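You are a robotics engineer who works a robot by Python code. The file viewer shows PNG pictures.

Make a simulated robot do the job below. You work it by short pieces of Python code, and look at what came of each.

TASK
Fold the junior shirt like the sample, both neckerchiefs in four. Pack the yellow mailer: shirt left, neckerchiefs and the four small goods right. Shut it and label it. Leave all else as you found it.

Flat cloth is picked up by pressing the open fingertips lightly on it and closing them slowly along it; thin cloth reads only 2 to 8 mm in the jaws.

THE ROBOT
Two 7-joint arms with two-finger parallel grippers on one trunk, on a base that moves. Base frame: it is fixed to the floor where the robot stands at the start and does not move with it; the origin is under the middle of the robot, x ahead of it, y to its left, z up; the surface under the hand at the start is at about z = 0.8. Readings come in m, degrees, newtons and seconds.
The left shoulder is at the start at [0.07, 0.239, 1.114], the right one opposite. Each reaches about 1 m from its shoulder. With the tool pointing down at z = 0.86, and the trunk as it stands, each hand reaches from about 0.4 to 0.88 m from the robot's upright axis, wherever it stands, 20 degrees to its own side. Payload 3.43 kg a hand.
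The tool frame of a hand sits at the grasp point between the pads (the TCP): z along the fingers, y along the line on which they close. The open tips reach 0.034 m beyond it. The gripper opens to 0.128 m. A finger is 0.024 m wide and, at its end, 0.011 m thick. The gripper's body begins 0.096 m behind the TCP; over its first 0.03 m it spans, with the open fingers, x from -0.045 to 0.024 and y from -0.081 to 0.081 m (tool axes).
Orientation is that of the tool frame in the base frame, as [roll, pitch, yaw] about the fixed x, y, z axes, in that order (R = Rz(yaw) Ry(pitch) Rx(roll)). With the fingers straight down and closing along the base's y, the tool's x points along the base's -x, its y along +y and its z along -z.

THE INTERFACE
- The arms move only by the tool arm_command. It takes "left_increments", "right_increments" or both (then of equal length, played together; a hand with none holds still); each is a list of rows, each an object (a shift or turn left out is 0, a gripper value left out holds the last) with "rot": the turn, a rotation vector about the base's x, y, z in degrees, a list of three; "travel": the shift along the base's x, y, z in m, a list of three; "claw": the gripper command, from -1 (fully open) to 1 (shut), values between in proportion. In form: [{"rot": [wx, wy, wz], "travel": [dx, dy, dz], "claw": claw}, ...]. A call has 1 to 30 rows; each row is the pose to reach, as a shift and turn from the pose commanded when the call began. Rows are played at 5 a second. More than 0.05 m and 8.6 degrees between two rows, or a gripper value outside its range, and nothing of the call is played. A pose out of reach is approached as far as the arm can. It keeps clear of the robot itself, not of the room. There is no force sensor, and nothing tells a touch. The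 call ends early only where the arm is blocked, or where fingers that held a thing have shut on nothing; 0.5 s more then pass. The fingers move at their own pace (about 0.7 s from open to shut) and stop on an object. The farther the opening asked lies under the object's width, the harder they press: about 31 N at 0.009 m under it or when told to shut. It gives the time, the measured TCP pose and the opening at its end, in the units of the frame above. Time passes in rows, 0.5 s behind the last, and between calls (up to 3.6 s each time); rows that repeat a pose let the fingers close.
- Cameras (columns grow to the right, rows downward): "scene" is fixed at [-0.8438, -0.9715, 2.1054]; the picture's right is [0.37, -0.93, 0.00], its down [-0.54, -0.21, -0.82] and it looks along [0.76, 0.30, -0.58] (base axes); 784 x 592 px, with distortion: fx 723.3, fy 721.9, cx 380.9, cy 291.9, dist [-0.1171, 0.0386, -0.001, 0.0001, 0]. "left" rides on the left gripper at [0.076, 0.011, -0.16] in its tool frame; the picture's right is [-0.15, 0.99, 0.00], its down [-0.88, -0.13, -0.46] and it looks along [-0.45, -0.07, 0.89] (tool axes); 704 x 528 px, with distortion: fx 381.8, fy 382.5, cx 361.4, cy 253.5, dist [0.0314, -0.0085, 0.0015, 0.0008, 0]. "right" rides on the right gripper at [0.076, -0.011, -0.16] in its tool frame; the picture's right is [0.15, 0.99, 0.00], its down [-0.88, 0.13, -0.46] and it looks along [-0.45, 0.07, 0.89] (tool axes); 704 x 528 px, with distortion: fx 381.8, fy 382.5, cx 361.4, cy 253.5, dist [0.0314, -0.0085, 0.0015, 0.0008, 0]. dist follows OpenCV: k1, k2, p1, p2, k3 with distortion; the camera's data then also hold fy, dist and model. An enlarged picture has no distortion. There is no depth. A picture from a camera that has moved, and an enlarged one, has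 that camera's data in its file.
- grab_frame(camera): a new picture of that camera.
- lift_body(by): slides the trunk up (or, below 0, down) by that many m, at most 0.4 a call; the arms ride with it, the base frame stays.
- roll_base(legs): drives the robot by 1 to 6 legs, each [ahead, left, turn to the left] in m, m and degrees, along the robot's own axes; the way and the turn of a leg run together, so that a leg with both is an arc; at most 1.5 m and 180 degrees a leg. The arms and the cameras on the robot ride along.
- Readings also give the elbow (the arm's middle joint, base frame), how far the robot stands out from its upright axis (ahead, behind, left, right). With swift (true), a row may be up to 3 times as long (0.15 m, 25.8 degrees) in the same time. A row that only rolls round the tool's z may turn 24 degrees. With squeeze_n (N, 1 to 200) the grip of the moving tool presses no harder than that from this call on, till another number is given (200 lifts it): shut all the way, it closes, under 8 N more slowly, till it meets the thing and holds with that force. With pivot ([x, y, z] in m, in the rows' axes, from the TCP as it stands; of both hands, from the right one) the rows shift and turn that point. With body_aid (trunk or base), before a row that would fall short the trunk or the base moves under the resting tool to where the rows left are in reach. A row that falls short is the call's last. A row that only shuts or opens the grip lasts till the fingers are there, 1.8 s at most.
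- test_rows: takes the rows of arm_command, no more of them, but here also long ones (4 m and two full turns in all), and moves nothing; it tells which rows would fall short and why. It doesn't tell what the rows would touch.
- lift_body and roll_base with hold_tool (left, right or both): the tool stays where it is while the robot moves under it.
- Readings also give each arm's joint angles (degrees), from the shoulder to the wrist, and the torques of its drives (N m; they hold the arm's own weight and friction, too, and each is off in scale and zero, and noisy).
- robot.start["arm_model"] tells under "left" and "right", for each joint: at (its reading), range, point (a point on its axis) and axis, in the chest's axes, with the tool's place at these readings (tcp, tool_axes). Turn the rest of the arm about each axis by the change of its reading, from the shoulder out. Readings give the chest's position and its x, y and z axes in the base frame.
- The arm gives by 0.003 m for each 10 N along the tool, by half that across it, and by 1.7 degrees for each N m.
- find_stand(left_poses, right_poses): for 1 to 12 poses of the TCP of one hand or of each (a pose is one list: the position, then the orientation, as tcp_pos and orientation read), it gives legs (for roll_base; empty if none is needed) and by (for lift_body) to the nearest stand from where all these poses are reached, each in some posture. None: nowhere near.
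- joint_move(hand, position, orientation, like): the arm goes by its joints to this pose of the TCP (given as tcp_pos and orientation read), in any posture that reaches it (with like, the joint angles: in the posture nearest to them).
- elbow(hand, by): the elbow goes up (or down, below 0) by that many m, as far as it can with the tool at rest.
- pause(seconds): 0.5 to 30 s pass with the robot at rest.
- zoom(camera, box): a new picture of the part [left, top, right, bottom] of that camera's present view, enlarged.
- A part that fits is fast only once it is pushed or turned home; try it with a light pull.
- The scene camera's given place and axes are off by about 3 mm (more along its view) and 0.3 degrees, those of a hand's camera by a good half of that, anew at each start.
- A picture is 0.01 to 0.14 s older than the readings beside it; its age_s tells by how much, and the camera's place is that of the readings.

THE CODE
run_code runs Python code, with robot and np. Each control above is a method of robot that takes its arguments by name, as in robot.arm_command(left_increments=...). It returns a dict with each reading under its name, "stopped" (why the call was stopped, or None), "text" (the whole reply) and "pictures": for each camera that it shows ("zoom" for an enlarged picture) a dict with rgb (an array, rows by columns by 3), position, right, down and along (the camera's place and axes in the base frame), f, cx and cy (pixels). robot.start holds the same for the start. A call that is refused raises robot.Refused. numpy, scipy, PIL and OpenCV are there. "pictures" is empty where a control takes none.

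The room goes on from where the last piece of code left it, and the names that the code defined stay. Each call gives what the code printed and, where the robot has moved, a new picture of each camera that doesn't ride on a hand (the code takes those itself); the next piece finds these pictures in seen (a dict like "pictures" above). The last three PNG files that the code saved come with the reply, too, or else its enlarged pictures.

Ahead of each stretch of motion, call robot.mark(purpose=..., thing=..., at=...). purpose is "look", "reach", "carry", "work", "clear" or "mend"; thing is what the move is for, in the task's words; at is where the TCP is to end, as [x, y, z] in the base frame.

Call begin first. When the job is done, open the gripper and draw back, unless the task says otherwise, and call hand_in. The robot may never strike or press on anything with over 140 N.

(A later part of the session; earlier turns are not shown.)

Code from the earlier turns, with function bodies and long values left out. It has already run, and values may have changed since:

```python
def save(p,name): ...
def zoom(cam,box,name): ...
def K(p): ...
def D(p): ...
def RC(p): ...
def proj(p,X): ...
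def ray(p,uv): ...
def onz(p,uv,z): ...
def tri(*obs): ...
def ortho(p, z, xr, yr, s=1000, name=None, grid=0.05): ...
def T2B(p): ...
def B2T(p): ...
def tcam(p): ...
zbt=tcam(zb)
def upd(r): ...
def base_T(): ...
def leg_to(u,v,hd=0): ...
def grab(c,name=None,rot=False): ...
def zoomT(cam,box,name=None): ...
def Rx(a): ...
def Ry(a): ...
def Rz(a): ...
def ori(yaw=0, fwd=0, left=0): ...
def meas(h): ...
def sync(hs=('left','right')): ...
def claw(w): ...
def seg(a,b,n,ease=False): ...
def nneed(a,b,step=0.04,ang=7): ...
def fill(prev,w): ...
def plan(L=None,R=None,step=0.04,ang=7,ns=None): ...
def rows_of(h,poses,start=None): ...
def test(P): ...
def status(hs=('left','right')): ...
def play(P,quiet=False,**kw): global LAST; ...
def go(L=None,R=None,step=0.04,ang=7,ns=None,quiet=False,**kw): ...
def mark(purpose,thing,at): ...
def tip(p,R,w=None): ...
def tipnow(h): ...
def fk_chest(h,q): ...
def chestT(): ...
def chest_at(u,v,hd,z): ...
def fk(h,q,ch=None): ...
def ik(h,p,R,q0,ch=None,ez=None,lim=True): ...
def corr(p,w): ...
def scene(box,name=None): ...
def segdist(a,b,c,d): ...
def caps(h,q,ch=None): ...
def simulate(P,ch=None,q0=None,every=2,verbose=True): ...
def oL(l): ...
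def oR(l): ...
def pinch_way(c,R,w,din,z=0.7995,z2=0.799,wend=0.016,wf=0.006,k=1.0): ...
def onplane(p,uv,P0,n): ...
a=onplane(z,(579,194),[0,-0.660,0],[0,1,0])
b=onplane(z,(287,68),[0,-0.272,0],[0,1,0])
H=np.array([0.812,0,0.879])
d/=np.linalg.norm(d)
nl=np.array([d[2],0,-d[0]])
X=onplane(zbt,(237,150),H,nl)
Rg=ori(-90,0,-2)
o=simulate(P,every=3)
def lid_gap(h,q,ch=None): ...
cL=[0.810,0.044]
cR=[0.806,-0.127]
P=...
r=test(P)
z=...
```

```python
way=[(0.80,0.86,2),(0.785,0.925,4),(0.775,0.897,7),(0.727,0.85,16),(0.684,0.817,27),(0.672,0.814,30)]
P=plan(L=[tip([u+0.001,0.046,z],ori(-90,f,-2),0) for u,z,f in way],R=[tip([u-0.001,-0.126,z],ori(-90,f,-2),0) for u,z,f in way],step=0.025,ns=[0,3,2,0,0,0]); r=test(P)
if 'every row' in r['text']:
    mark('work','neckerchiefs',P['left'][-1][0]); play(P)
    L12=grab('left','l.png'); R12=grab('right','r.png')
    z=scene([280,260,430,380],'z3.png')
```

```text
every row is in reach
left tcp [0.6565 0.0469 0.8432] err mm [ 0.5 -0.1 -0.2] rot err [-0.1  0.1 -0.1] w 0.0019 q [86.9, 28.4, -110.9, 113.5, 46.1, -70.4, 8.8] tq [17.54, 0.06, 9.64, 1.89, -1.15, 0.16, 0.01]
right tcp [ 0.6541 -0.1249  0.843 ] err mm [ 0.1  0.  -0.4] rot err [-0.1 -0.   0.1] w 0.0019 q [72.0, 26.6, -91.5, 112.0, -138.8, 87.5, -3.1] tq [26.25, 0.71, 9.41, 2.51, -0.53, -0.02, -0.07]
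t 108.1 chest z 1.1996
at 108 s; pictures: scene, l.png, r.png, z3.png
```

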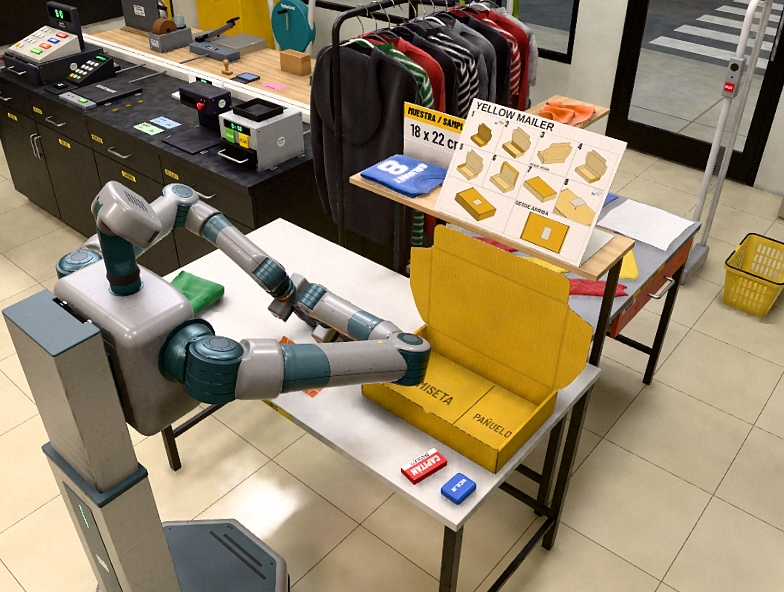

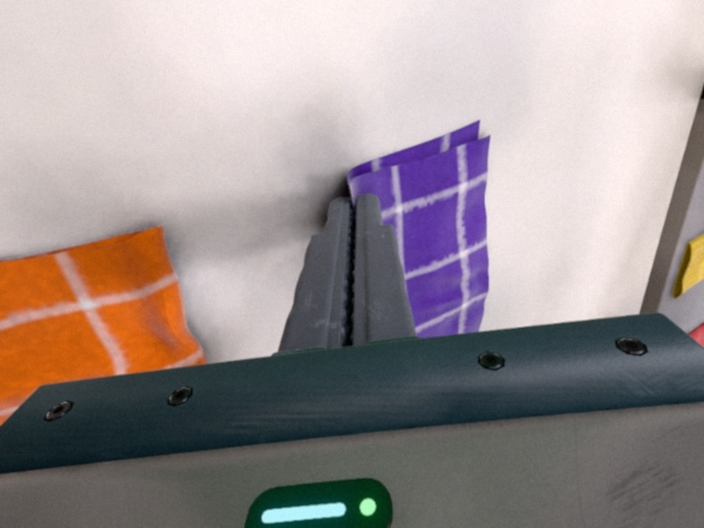

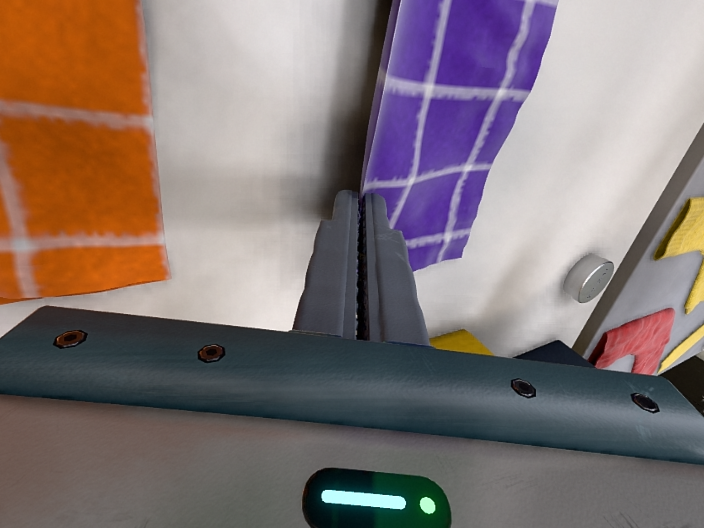

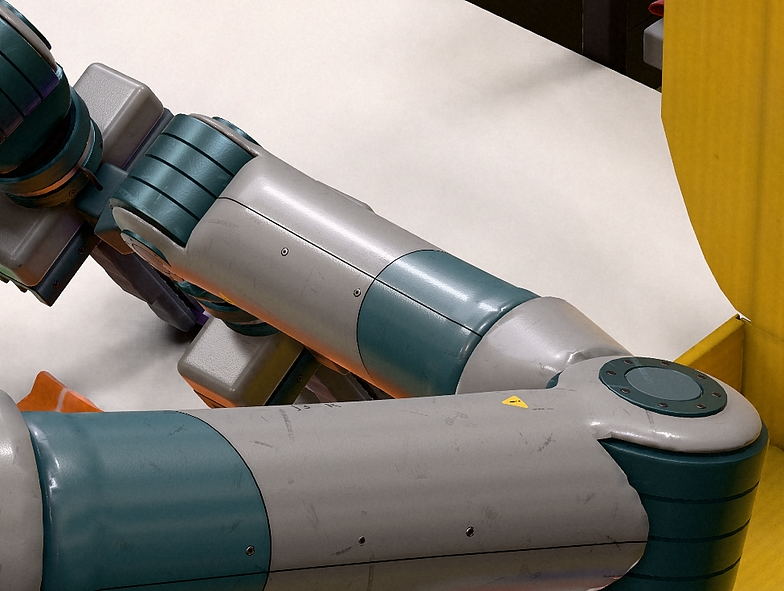

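```python
Lw=[tip([0.668,0.046,0.82],ori(-90,28,-2),0.03),tip([0.645,0.05,0.852],ori(-90,20,-2),0.04),tip([0.70,0.08,0.91],ori(-50,8,-2),0.05),tip([0.725,-0.03,0.90],ori(0,0,0),0.05)]
Rw=[tip([0.666,-0.126,0.82],ori(-90,28,-2),0.03),tip([0.64,-0.128,0.852],ori(-90,20,-2),0.04),tip([0.55,-0.125,0.905],ori(-45,8,0),0.05),tip([0.515,-0.05,0.90],ori(0,0,0),0.05)]
P=plan(L=Lw,R=Rw,ns=[2,2,0,0],ang=8); r=test(P)
o=simulate(P,every=2,verbose=False); print([round(float(x[1][0]),3) for x in o])
if 'every row' in r['text'] and min(x[1][0] for x in o)>0.01:
    mark('reach','neckerchiefs',P['left'][-1][0]); play(P)
    L13=grab('left','l.png'); R13=grab('right','r.png')
```

```text
every row is in reach
[0.017, 0.024, 0.048, 0.068, 0.072, 0.043, 0.064, 0.051, 0.058]
left tcp [ 0.7257 -0.0304  0.9327] err mm [ 0.7 -0.4 -1.3] rot err [-0.1  0.3  0. ] w 0.0503 q [91.9, 11.2, -98.3, 71.5, 94.4, -83.0, 59.8] tq [21.12, 0.04, 9.41, 0.2, -0.51, 0.27, -0.1]
right tcp [ 0.5148 -0.0503  0.9336] err mm [-0.2 -0.3 -0.4] rot err [ 0.4 -0.1  0.2] w 0.05 q [84.3, 18.1, -88.2, 114.8, -95.2, 92.0, -83.5] tq [26.29, -0.09, 9.15, 0.36, 0.09, 0.08, -0.08]
t 112.1 chest z 1.2012
at 112 s; pictures: scene, l.png, r.png
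```

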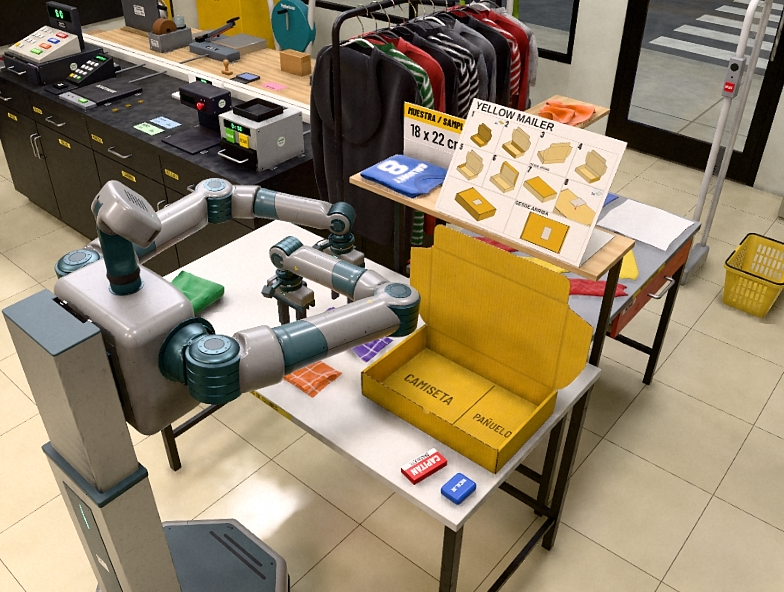

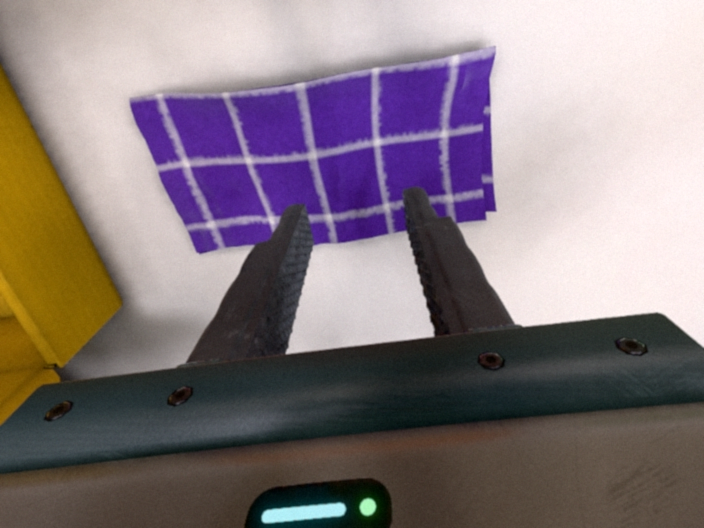

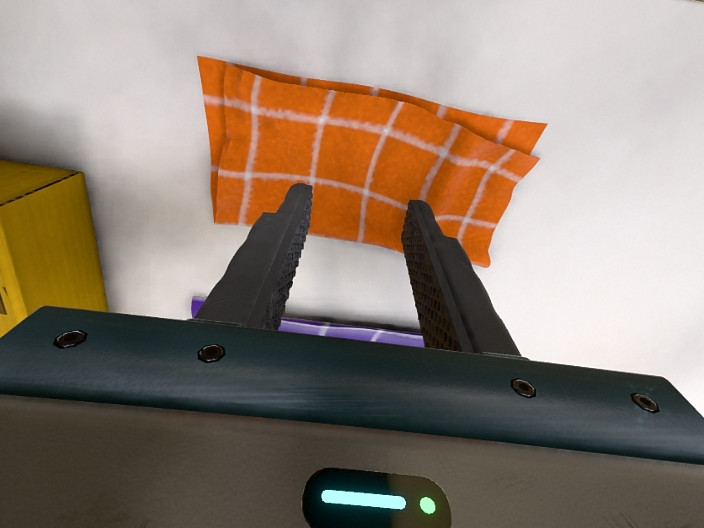

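```python
ortho(L13,0.805,(0.62,0.82),(-0.22,0.12),2500,'o1.png',0.02);
ortho(R13,0.805,(0.42,0.62),(-0.22,0.12),2500,'o2.png',0.02);
```

```text
at 112 s; pictures: o1.png, o2.png
```

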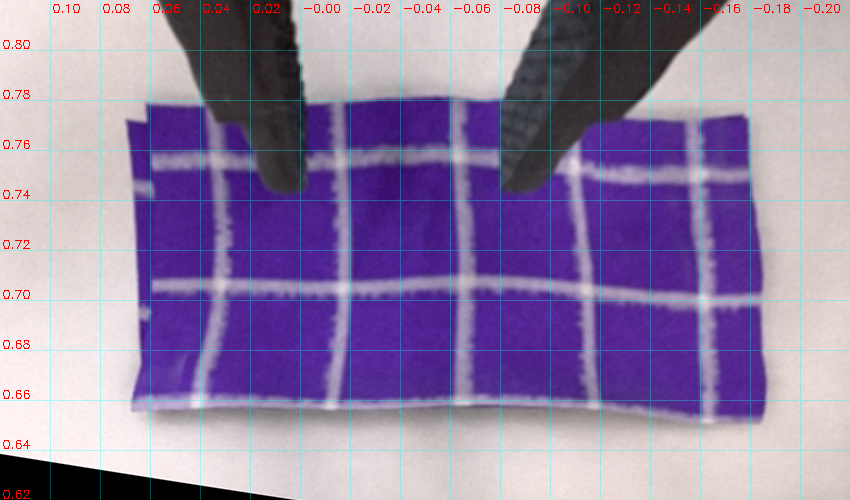

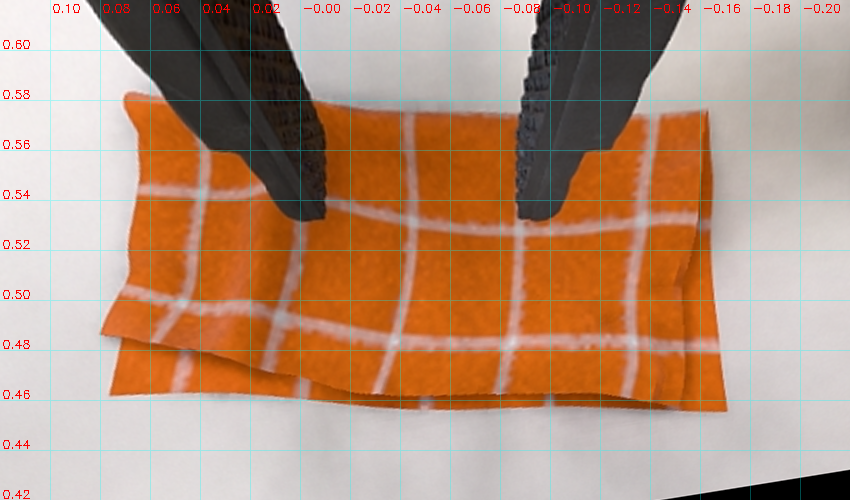

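```python
Rg=ori(0,0,0)
cL=[0.718,-0.062]; cR=[0.520,-0.045]
mark('reach','neckerchiefs',[0.718,-0.062,0.834])
P=plan(L=[tip(cL+[0.826],Rg,0.05)]+pinch_way(cL,Rg,0.05,[0,0],0.7985,0.7985,0.014),R=[tip(cR+[0.826],Rg,0.05)]+pinch_way(cR,Rg,0.05,[0,0],0.7985,0.7985,0.014),ns=[3,1,2,6,1,1]); r=test(P)
if 'every row' in r['text']:
    play(P)
    L12=grab('left','l.png'); R12=grab('right','r.png')
```

```text
every row is in reach
left tcp [ 0.7189 -0.0635  0.8357] err mm [ 0.9 -1.5  3.2] rot err [-0.2  0.1 -0.1] w 0.0026 q [84.1, 6.3, -101.2, 66.1, 89.5, -76.6, 60.2] tq [17.27, -0.14, 6.52, 0.75, -0.46, 0.16, 0.02]
right tcp [ 0.52   -0.0451  0.8353] err mm [ 0.  -0.1  2.8] rot err [ 0.2 -0.2  0.1] w 0.0111 q [76.4, 17.1, -94.3, 110.0, -105.5, 86.6, -86.1] tq [21.53, -1.53, 5.51, 1.64, 0.13, -0.32, -0.04]
t 116.0 chest z 1.2016
at 116 s; pictures: scene, l.png, r.png
```

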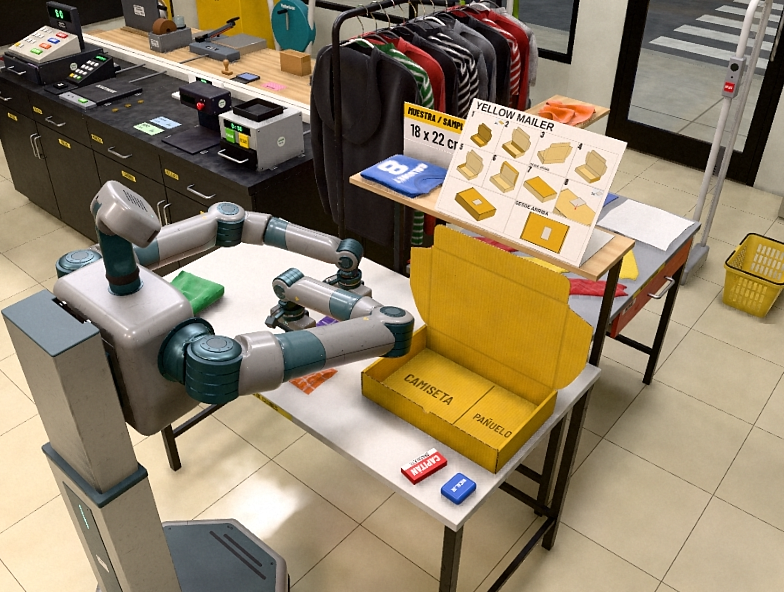

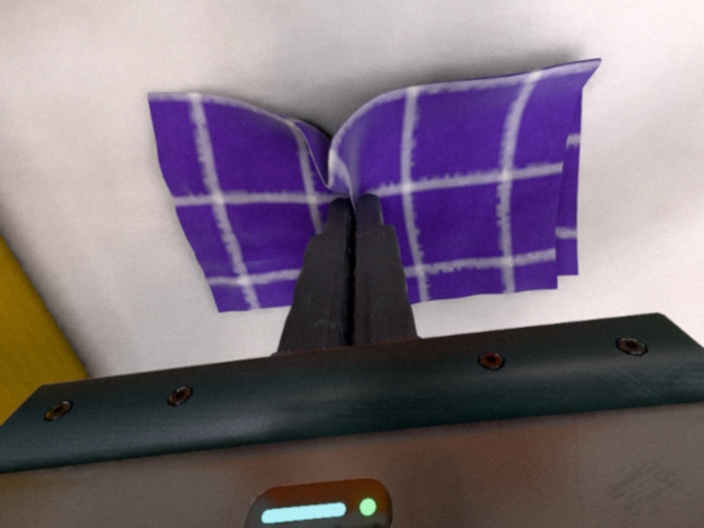

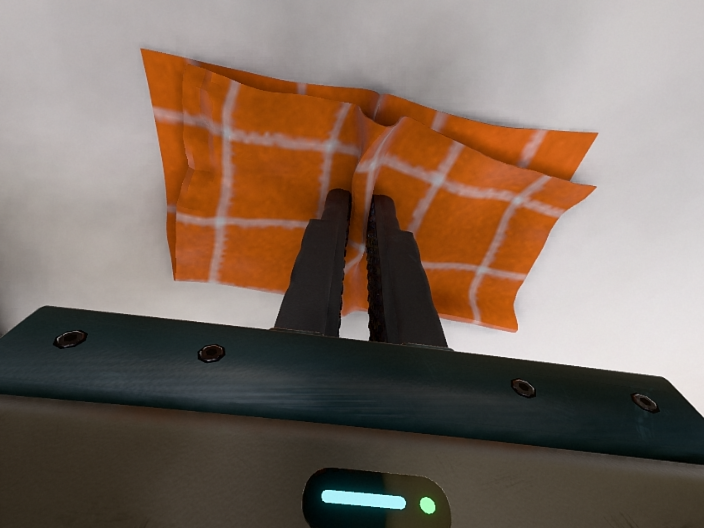

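```python
print([onz(R12,uv,0.803) for uv in [(141,48),(598,133),(174,280),(516,331),(597,187),(187,63)]])
mark('work','neckerchiefs',[0.718,-0.062,0.90])
go(L=[tip(cL+[0.86],Rg,0)],R=[tip(cR+[0.86],Rg,0)],ns=[3])
L12=grab('left','l.png'); R12=grab('right','r.png'); z=scene([260,300,420,410],'z3.png')
```

```text
[array([ 0.4559, -0.1535,  0.803 ]), array([0.4606, 0.0605, 0.803 ]), array([ 0.5754, -0.1486,  0.803 ]), array([0.5821, 0.0615, 0.803 ]), array([0.4861, 0.0716, 0.803 ]), array([ 0.4588, -0.1341,  0.803 ])]
left tcp [ 0.7188 -0.0626  0.8931] err mm [ 0.8 -0.6 -0.9] rot err [-0.1  0.3  0. ] w 0.0026 q [89.0, 7.4, -99.9, 69.2, 92.7, -80.2, 61.5] tq [21.47, -0.8, 9.09, 0.07, -0.39, 0.18, -0.04]
right tcp [ 0.5201 -0.0455  0.894 ] err mm [ 0.1 -0.5  0. ] rot err [ 0.2 -0.1  0.1] w 0.0111 q [81.1, 17.3, -90.6, 112.6, -99.5, 90.1, -84.6] tq [25.05, -0.34, 9.21, 1.22, 0.07, -0.11, -0.12]
t 117.3 chest z 1.2011
at 117 s; pictures: scene, l.png, r.png, z3.png
```

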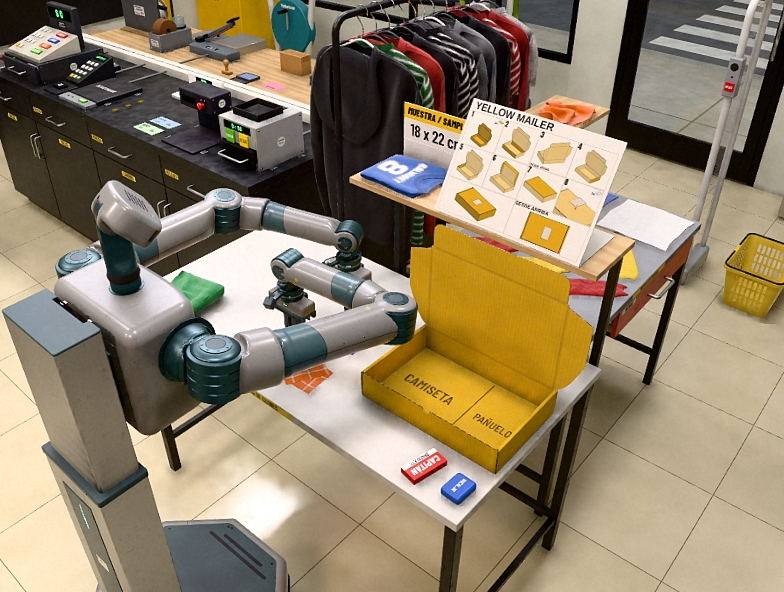

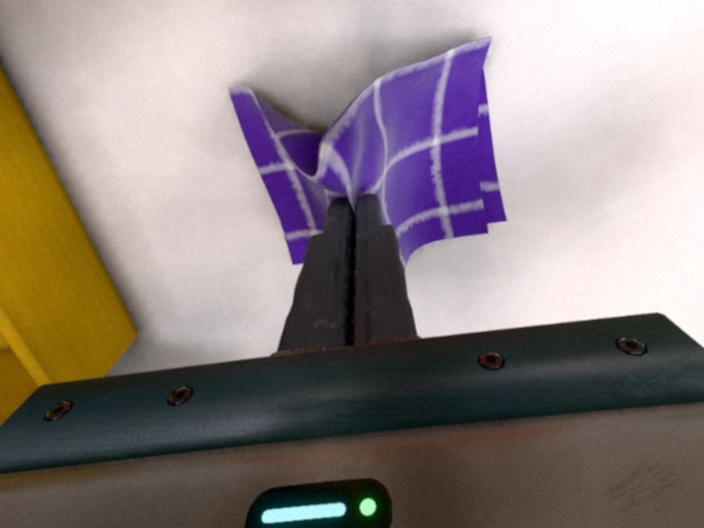

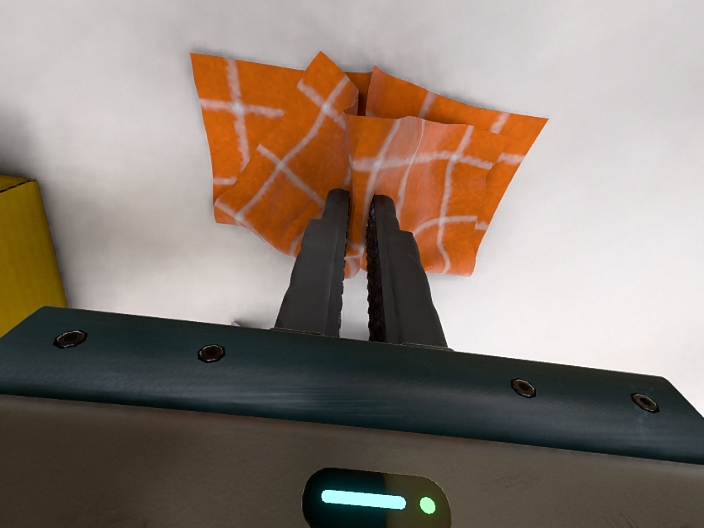

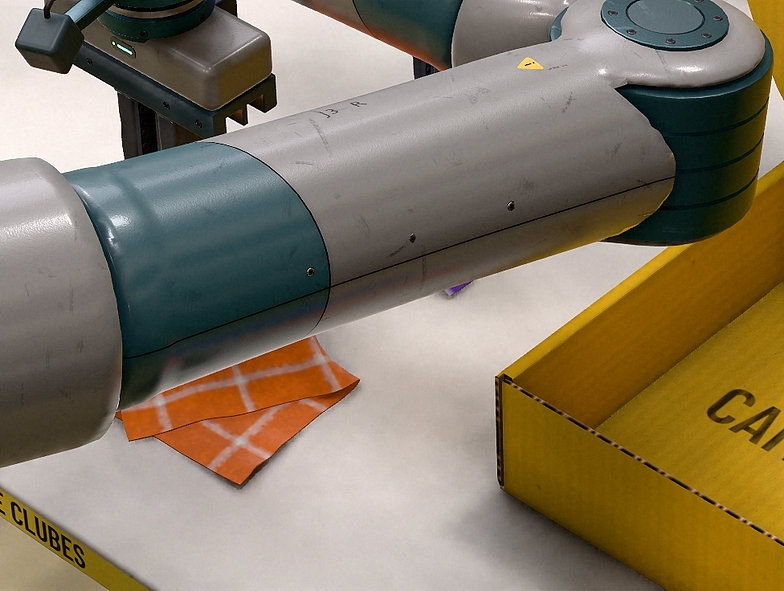

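```python
mark('work','neckerchiefs',[0.718,-0.062,0.96])
go(L=[tip(cL+[0.925],Rg,0)],R=[tip(cR+[0.806],Rg,0)],ns=[4])
L12=grab('left','l.png'); R12=grab('right','r.png'); z=scene([260,290,420,410],'z3.png')
```

```text
left tcp [ 0.7189 -0.0627  0.9584] err mm [ 0.9 -0.7 -0.6] rot err [-0.1  0.3 -0.1] w 0.0026 q [94.0, 7.8, -97.9, 70.3, 96.3, -84.3, 61.6] tq [21.75, -0.52, 9.61, -0.38, -0.23, 0.14, -0.07]
right tcp [ 0.5202 -0.0449  0.8393] err mm [ 0.2  0.1 -0.7] rot err [ 0.2 -0.1  0.1] w 0.0111 q [76.7, 17.1, -93.9, 110.3, -105.0, 87.0, -85.9] tq [25.52, -0.01, 8.74, 2.06, 0.03, 0.03, -0.07]
t 118.8 chest z 1.2015
at 119 s; pictures: scene, l.png, r.png, z3.png
```

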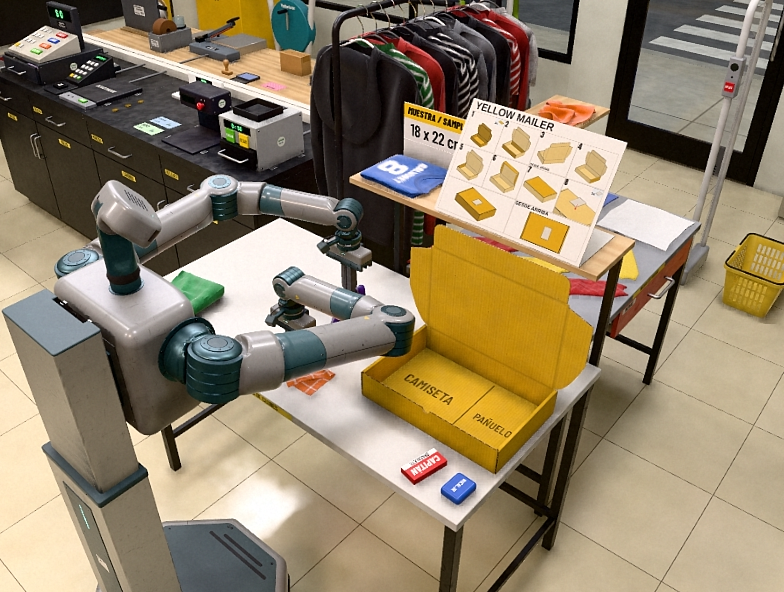

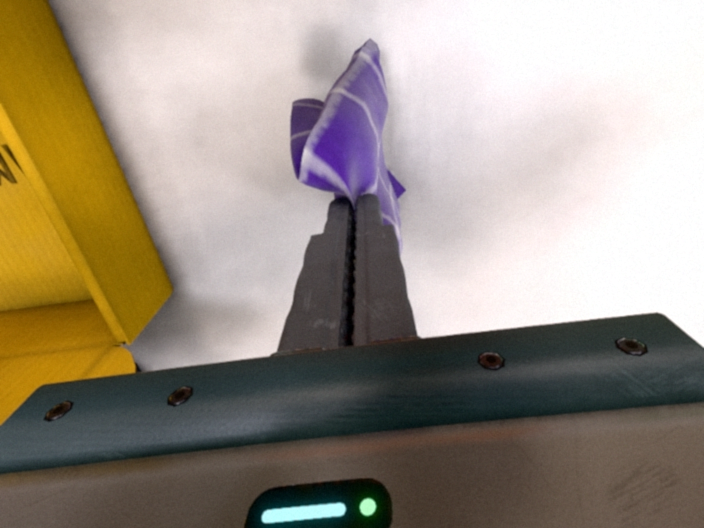

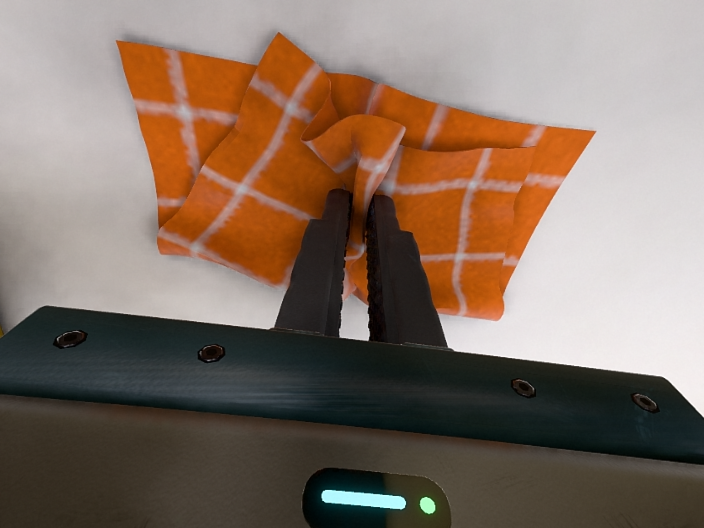

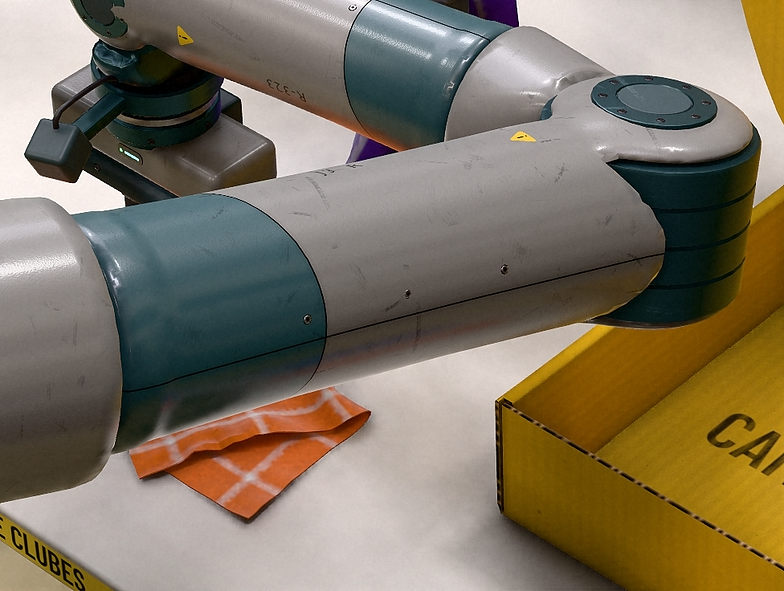

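```python
way=[(-0.048,0.897,-5),(0.002,0.85,-16),(0.046,0.819,-27),(0.066,0.815,-30)]
P=plan(L=[tip([0.722,v,z],ori(0,0,l),0) for v,z,l in way],step=0.025); r=test(P)
if 'every row' in r['text']:
    mark('work','neckerchiefs',P['left'][-1][0]); play(P)
    L12=grab('left','l.png')
    z=scene([280,260,430,380],'z3.png')
```

```text
every row is in reach
left tcp [0.7227 0.0822 0.8442] err mm [ 0.7 -0.8 -0.2] rot err [-0.1  0.1  0. ] w 0.0026 q [74.5, 34.5, -86.7, 78.1, 102.6, -62.2, 36.2] tq [19.77, 0.79, 10.05, 2.55, 0.05, 0.41, 0.04]
t 122.2 chest z 1.2027
at 122 s; pictures: scene, l.png, z3.png
```

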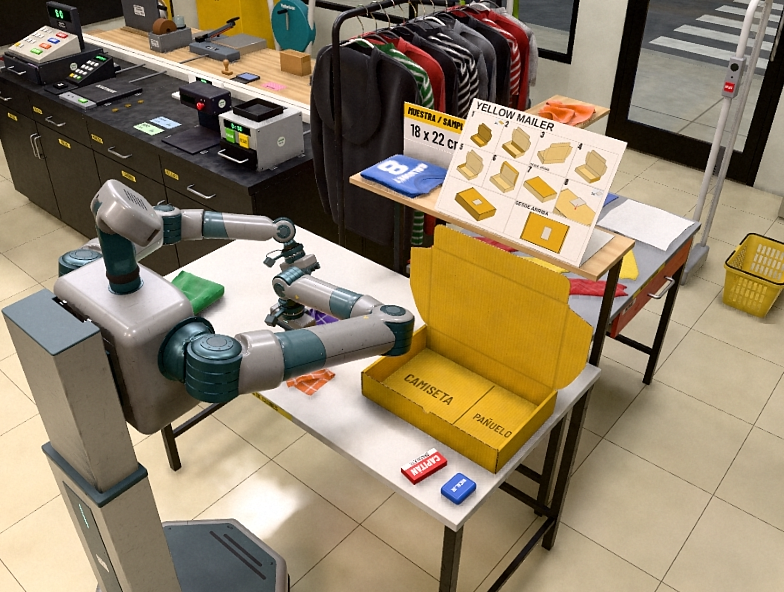

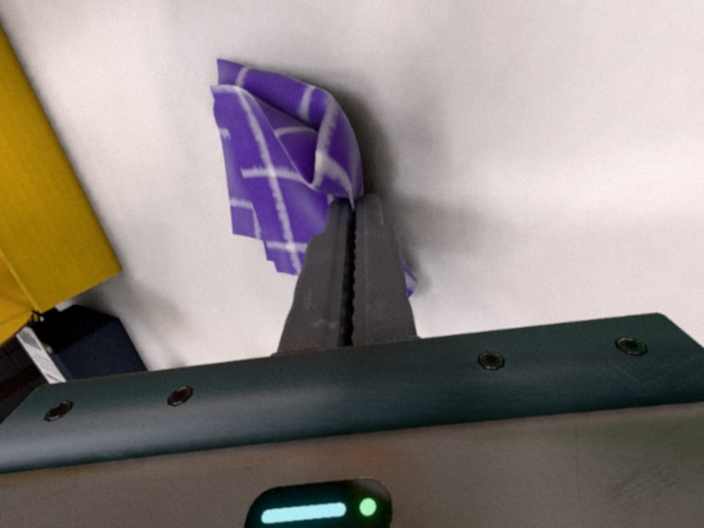

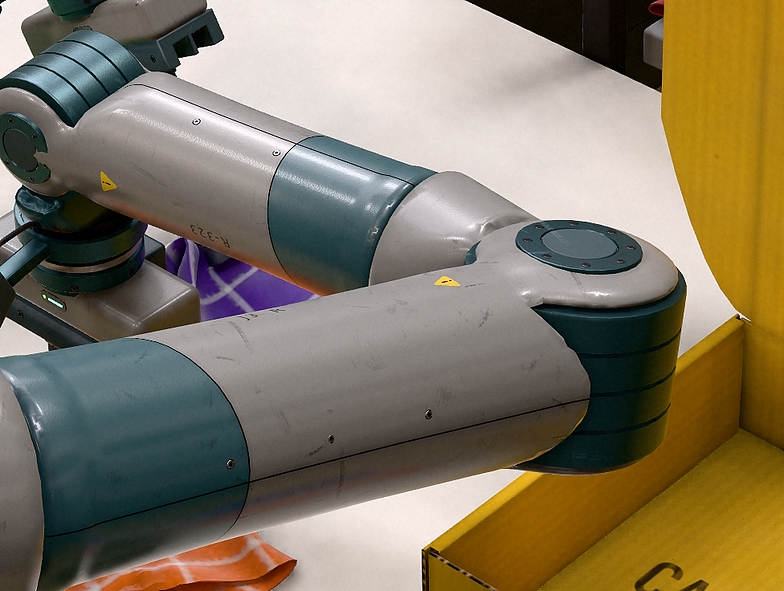

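```python
Lw=[tip([0.722,0.07,0.821],ori(0,0,-28),0.03),tip([0.722,0.095,0.85],ori(0,0,-20),0.04),tip([0.74,0.08,0.91],ori(0,0,-5),0.05)]
Rw=[tip([0.52,-0.045,0.809],Rg,0.04),tip([0.52,-0.045,0.85],Rg,0.05),tip([0.52,-0.08,0.91],Rg,0.05)]
mark('clear','neckerchiefs',Lw[-1][0])
go(L=Lw,R=Rw,ns=[2,2,0])
L13=grab('left','l.png'); R13=grab('right','r.png')
```

```text
left tcp [0.7406 0.0814 0.9436] err mm [ 0.6 -1.6 -0.3] rot err [0.2 0.2 0.1] w 0.0503 q [91.3, 25.0, -95.5, 76.6, 95.2, -81.6, 51.1] tq [21.37, -0.49, 9.53, 0.47, -0.4, 0.29, -0.01]
right tcp [ 0.5202 -0.08    0.9434] err mm [ 0.2  0.  -0.6] rot err [0.3 0.  0.1] w 0.05 q [84.9, 22.2, -87.2, 116.7, -94.2, 92.6, -85.6] tq [26.27, -0.94, 9.38, 0.72, 0.13, 0.08, -0.02]
t 124.1 chest z 1.2019
at 124 s; pictures: scene, l.png, r.png
```

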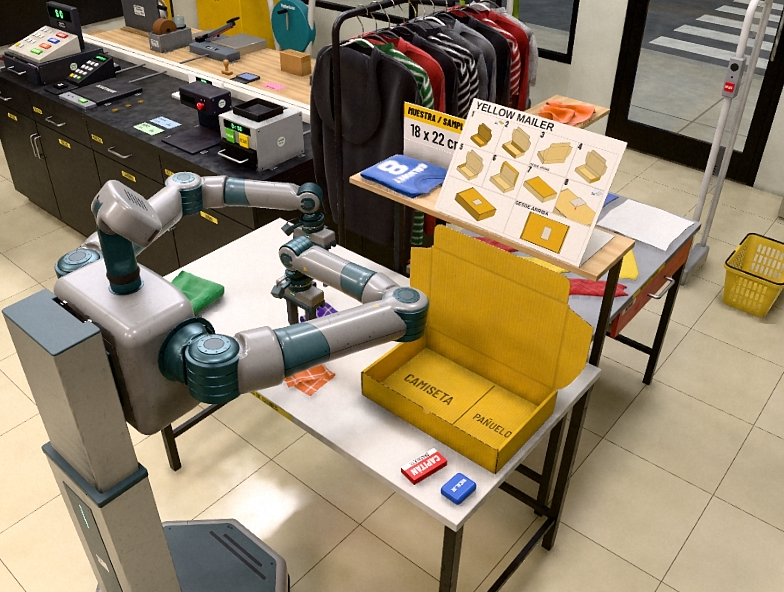

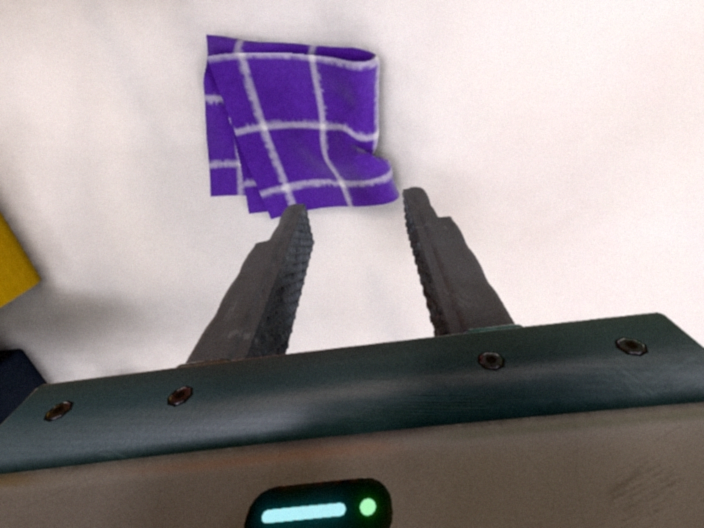

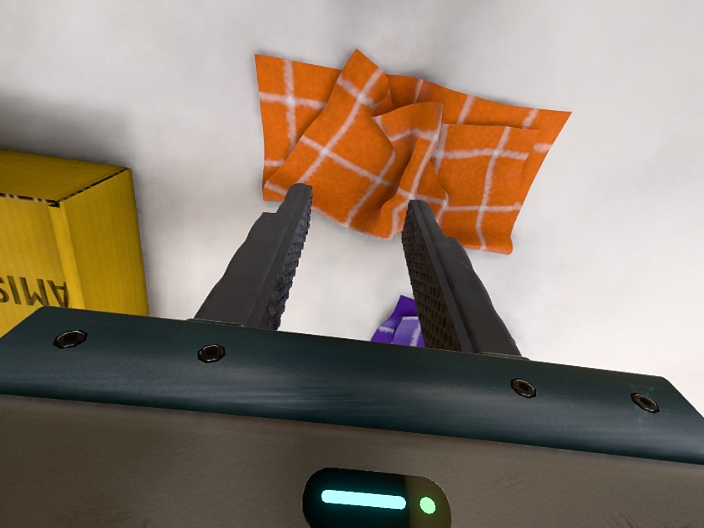

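```python
ortho(L13,0.806,(0.62,0.82),(-0.12,0.14),2500,'o1.png',0.02);
ortho(R13,0.805,(0.42,0.62),(-0.22,0.12),2500,'o2.png',0.02);
```

```text
at 124 s; pictures: o1.png, o2.png
```

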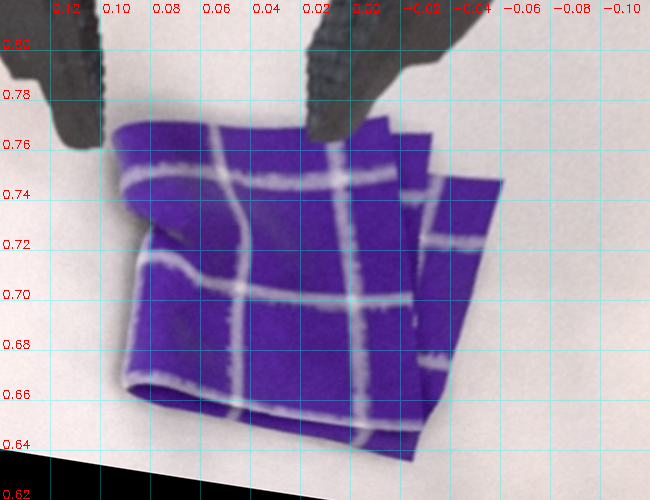

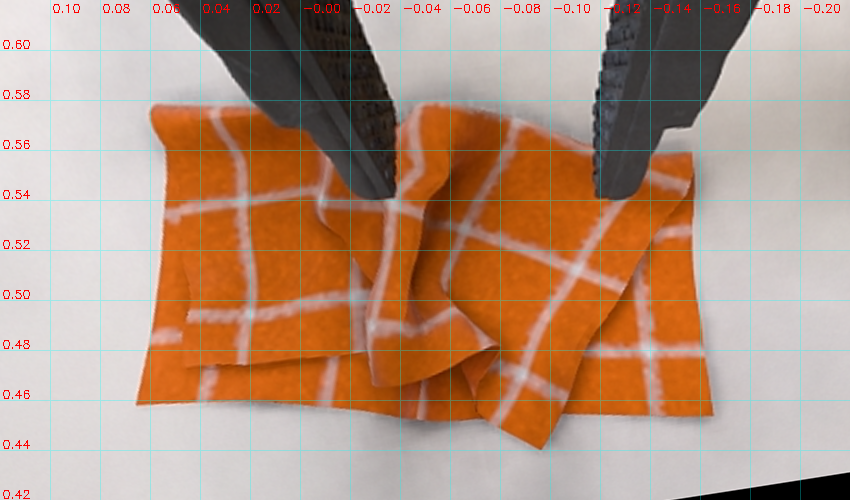

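```python
RgL=ori(-90,0.3,0); RgR=Rz(-9)@ori(-90,0.3,0); nR=np.array([np.cos(np.radians(-9)),np.sin(np.radians(-9))])
cL=np.array([0.578-0.011,0.041]); cR=np.array([0.56,-0.133])-0.011*nR
Lw=[tip([0.68,0.13,0.90],ori(-45,0,-3),0.04),tip([*cL,0.845],RgL,0.04)]+pinch_way(cL,RgL,0.04,[-1,0],0.7985,0.7985,0.014,0.003)
Rw=[tip([0.53,-0.14,0.89],ori(-50,0,0),0.04),tip([*cR,0.845],RgR,0.04)]+pinch_way(cR,RgR,0.04,-nR,0.7985,0.7985,0.014,0.003)
P=plan(L=Lw,R=Rw,ns=[0,0,2,2,5,1,1],ang=8.3); r=test(P)
o=simulate(P,every=2,verbose=False); print([round(float(x[1][0]),3) for x in o])
if 'every row' in r['text'] and min(x[1][0] for x in o)>0.01:
    mark('mend','neckerchiefs',P['left'][-1][0]); play(P)
    L12=grab('left','l.png'); R12=grab('right','r.png')
```

```text
every row is in reach
[0.12, 0.109, 0.122, 0.123, 0.08, 0.038, 0.017, 0.017, 0.016, 0.016, 0.015, 0.014]
left tcp [0.55   0.0387 0.8359] err mm [ 1.7 -2.3  3.4] rot err [ 0.2 -0.1 -0. ] w 0.0052 q [84.1, 27.6, -103.2, 111.9, 78.4, -77.5, -4.0] tq [13.72, 0.25, 6.19, 2.44, 0.16, 0.11, 0.02]
right tcp [ 0.5327 -0.128   0.8356] err mm [2.  0.3 3.1] rot err [ 0.1 -0.5 -0.2] w 0.0019 q [72.4, 28.3, -88.9, 115.0, -108.2, 89.9, 5.9] tq [19.37, 1.23, 5.45, 1.98, 0.52, -0.03, -0.03]
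t 129.2 chest z 1.2013
at 129 s; pictures: scene, l.png, r.png
```

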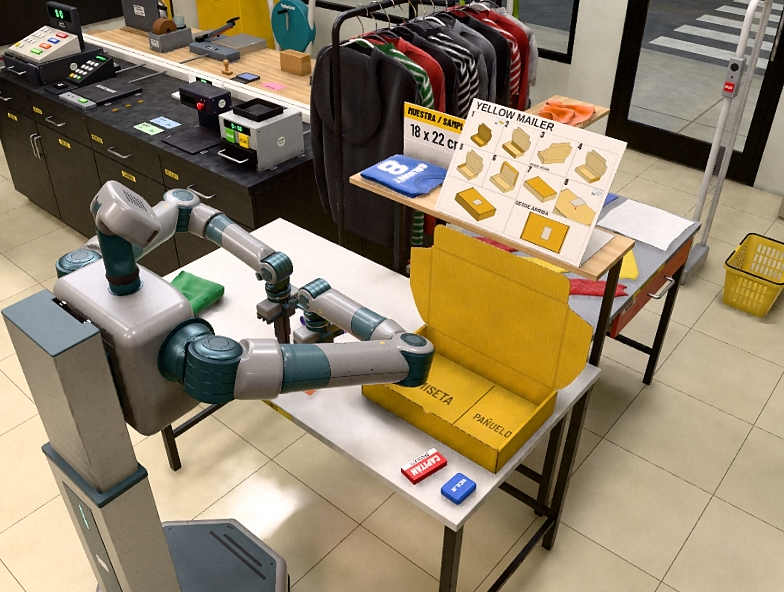

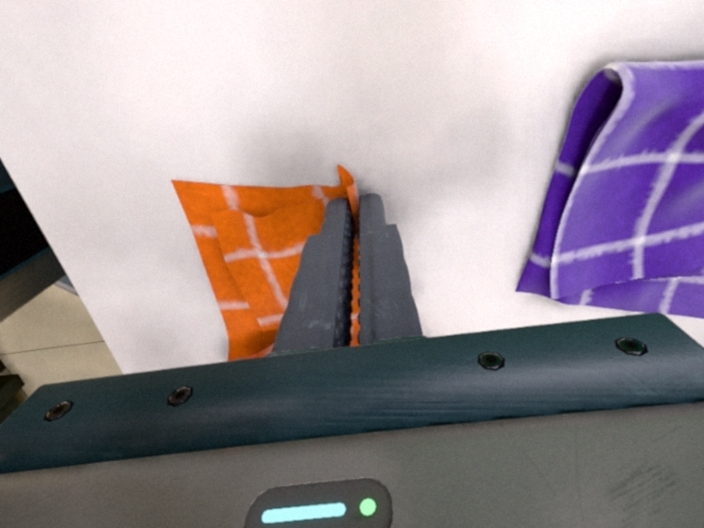

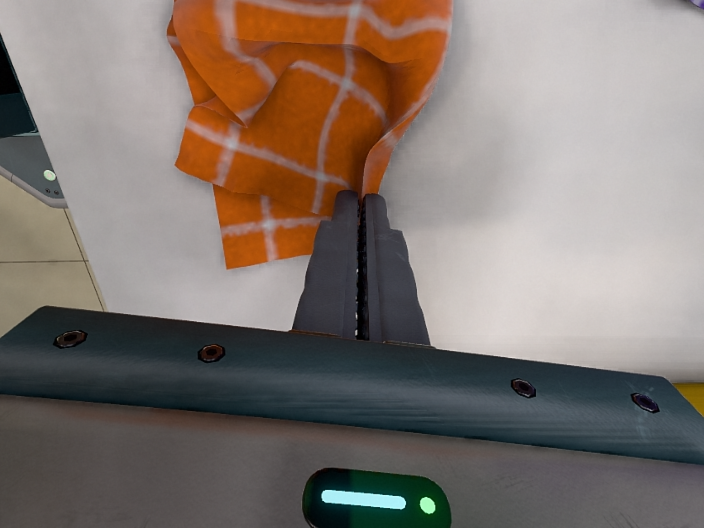

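```python
Rg=ori(-90,0,0)
P=plan(L=[tip([0.525,0.047,0.85],Rg,0),tip([0.46,0.052,0.93],ori(-90,-3,0),0)],R=[tip([0.515,-0.136,0.85],Rz(-5)@Rg,0),tip([0.46,-0.146,0.93],ori(-90,-3,0),0)],step=0.03); r=test(P)
if 'every row' in r['text']:
    mark('mend','neckerchiefs',P['left'][-1][0]); play(P)
    L10=grab('left','l.png'); R10=grab('right','r.png')
    z=scene([225,300,375,420],'z3.png')
```

```text
every row is in reach
left tcp [0.4623 0.0505 0.9632] err mm [ 0.5 -1.5 -0.8] rot err [0.1 0.1 0. ] w 0.0019 q [94.9, 31.4, -96.0, 129.0, 94.0, -84.5, 6.9] tq [15.64, -0.31, 8.79, 0.82, -0.41, 0.27, 0.02]
right tcp [ 0.4619 -0.1463  0.9632] err mm [ 0.1 -0.3 -0.8] rot err [-0.2 -0.3 -0.1] w 0.0019 q [83.0, 31.0, -82.0, 129.4, -89.3, 97.1, 8.5] tq [22.49, 0.0, 8.33, 0.0, 0.07, -0.08, -0.05]
t 131.7 chest z 1.2016
at 132 s; pictures: scene, l.png, r.png, z3.png
```

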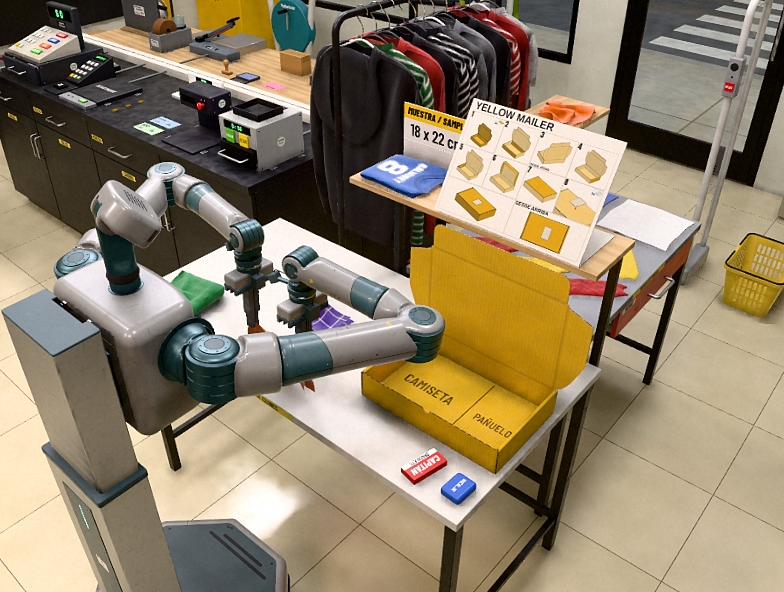

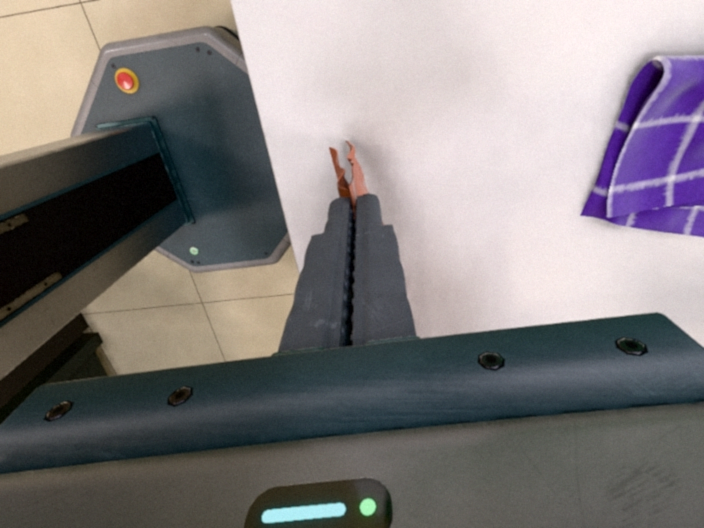

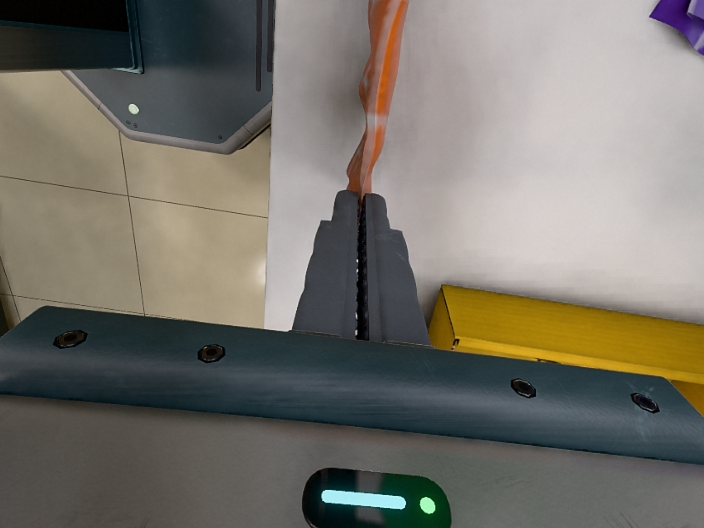

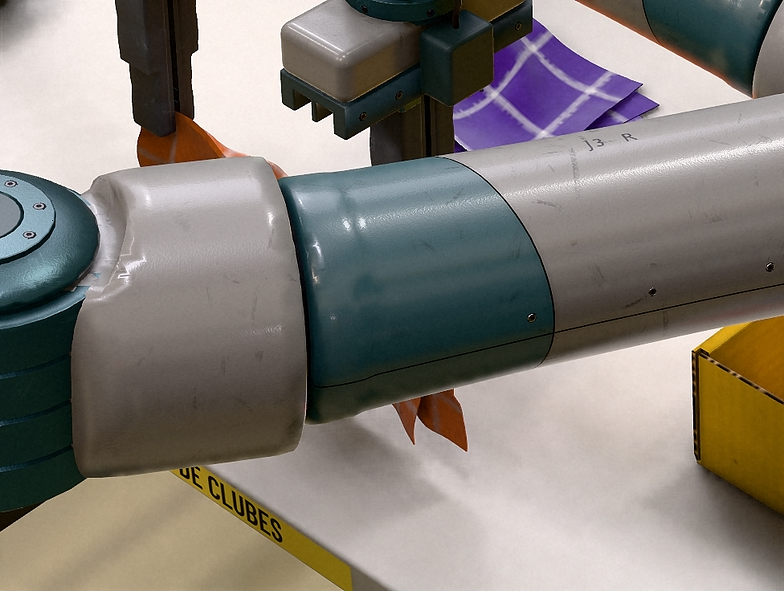

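```python
way=[(0.468,0.898,-7),(0.513,0.852,-16),(0.553,0.819,-27),(0.565,0.814,-30)]
P=plan(L=[tip([u,0.053,z],ori(-90,f,0),0) for u,z,f in way],R=[tip([u,-0.147,z],ori(-90,f,0),0) for u,z,f in way],step=0.025); r=test(P)
if 'every row' in r['text']:
    mark('mend','neckerchiefs',P['left'][-1][0]); play(P,quiet=True)
    Lw=[tip([0.569,0.053,0.82],ori(-90,-28,0),0.03),tip([0.592,0.055,0.852],ori(-90,-20,0),0.04),tip([0.61,0.15,0.92],ori(-110,-10,0),0.05),tip([0.60,0.25,0.94],ori(-150,-5,0),0.06)]
    Rw=[tip([0.569,-0.147,0.82],ori(-90,-28,0),0.03),tip([0.592,-0.147,0.852],ori(-90,-20,0),0.04),tip([0.57,-0.12,0.90],ori(-48,-10,0),0.05),tip([0.53,-0.05,0.90],ori(0,0,0),0.06)]
    P=plan(L=Lw,R=Rw,ns=[2,2,0,0],ang=8.3)
    o=simulate(P,every=2,verbose=False); print([round(float(x[1][0]),3) for x in o])
    mark('reach','neckerchiefs',P['right'][-1][0]); play(P)
    R13=grab('right','r.png'); ortho(R13,0.805,(0.42,0.62),(-0.22,0.12),2500,'o2.png',0.02);
```

```text
every row is in reach
[0.045, 0.047, 0.075, 0.115, 0.137, 0.127, 0.127, 0.137]
left tcp [0.6045 0.2502 0.9741] err mm [1.5 0.2 0.2] rot err [ 0.1 -0.1 -0.1] w 0.0607 q [93.9, 50.6, -93.8, 104.7, 95.9, -91.6, -96.2] tq [15.9, -1.2, 10.08, 0.2, -0.34, 0.16, 0.03]
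right tcp [ 0.5297 -0.0495  0.9339] err mm [-0.3  0.5 -0.1] rot err [ 0.1 -0.1  0. ] w 0.0599 q [82.0, 17.9, -85.0, 112.2, -96.6, 95.0, -86.1] tq [24.95, 0.09, 9.05, 0.15, 0.0, -0.12, -0.02]
t 139.2 chest z 1.2009
at 139 s; pictures: scene, r.png, o2.png
```

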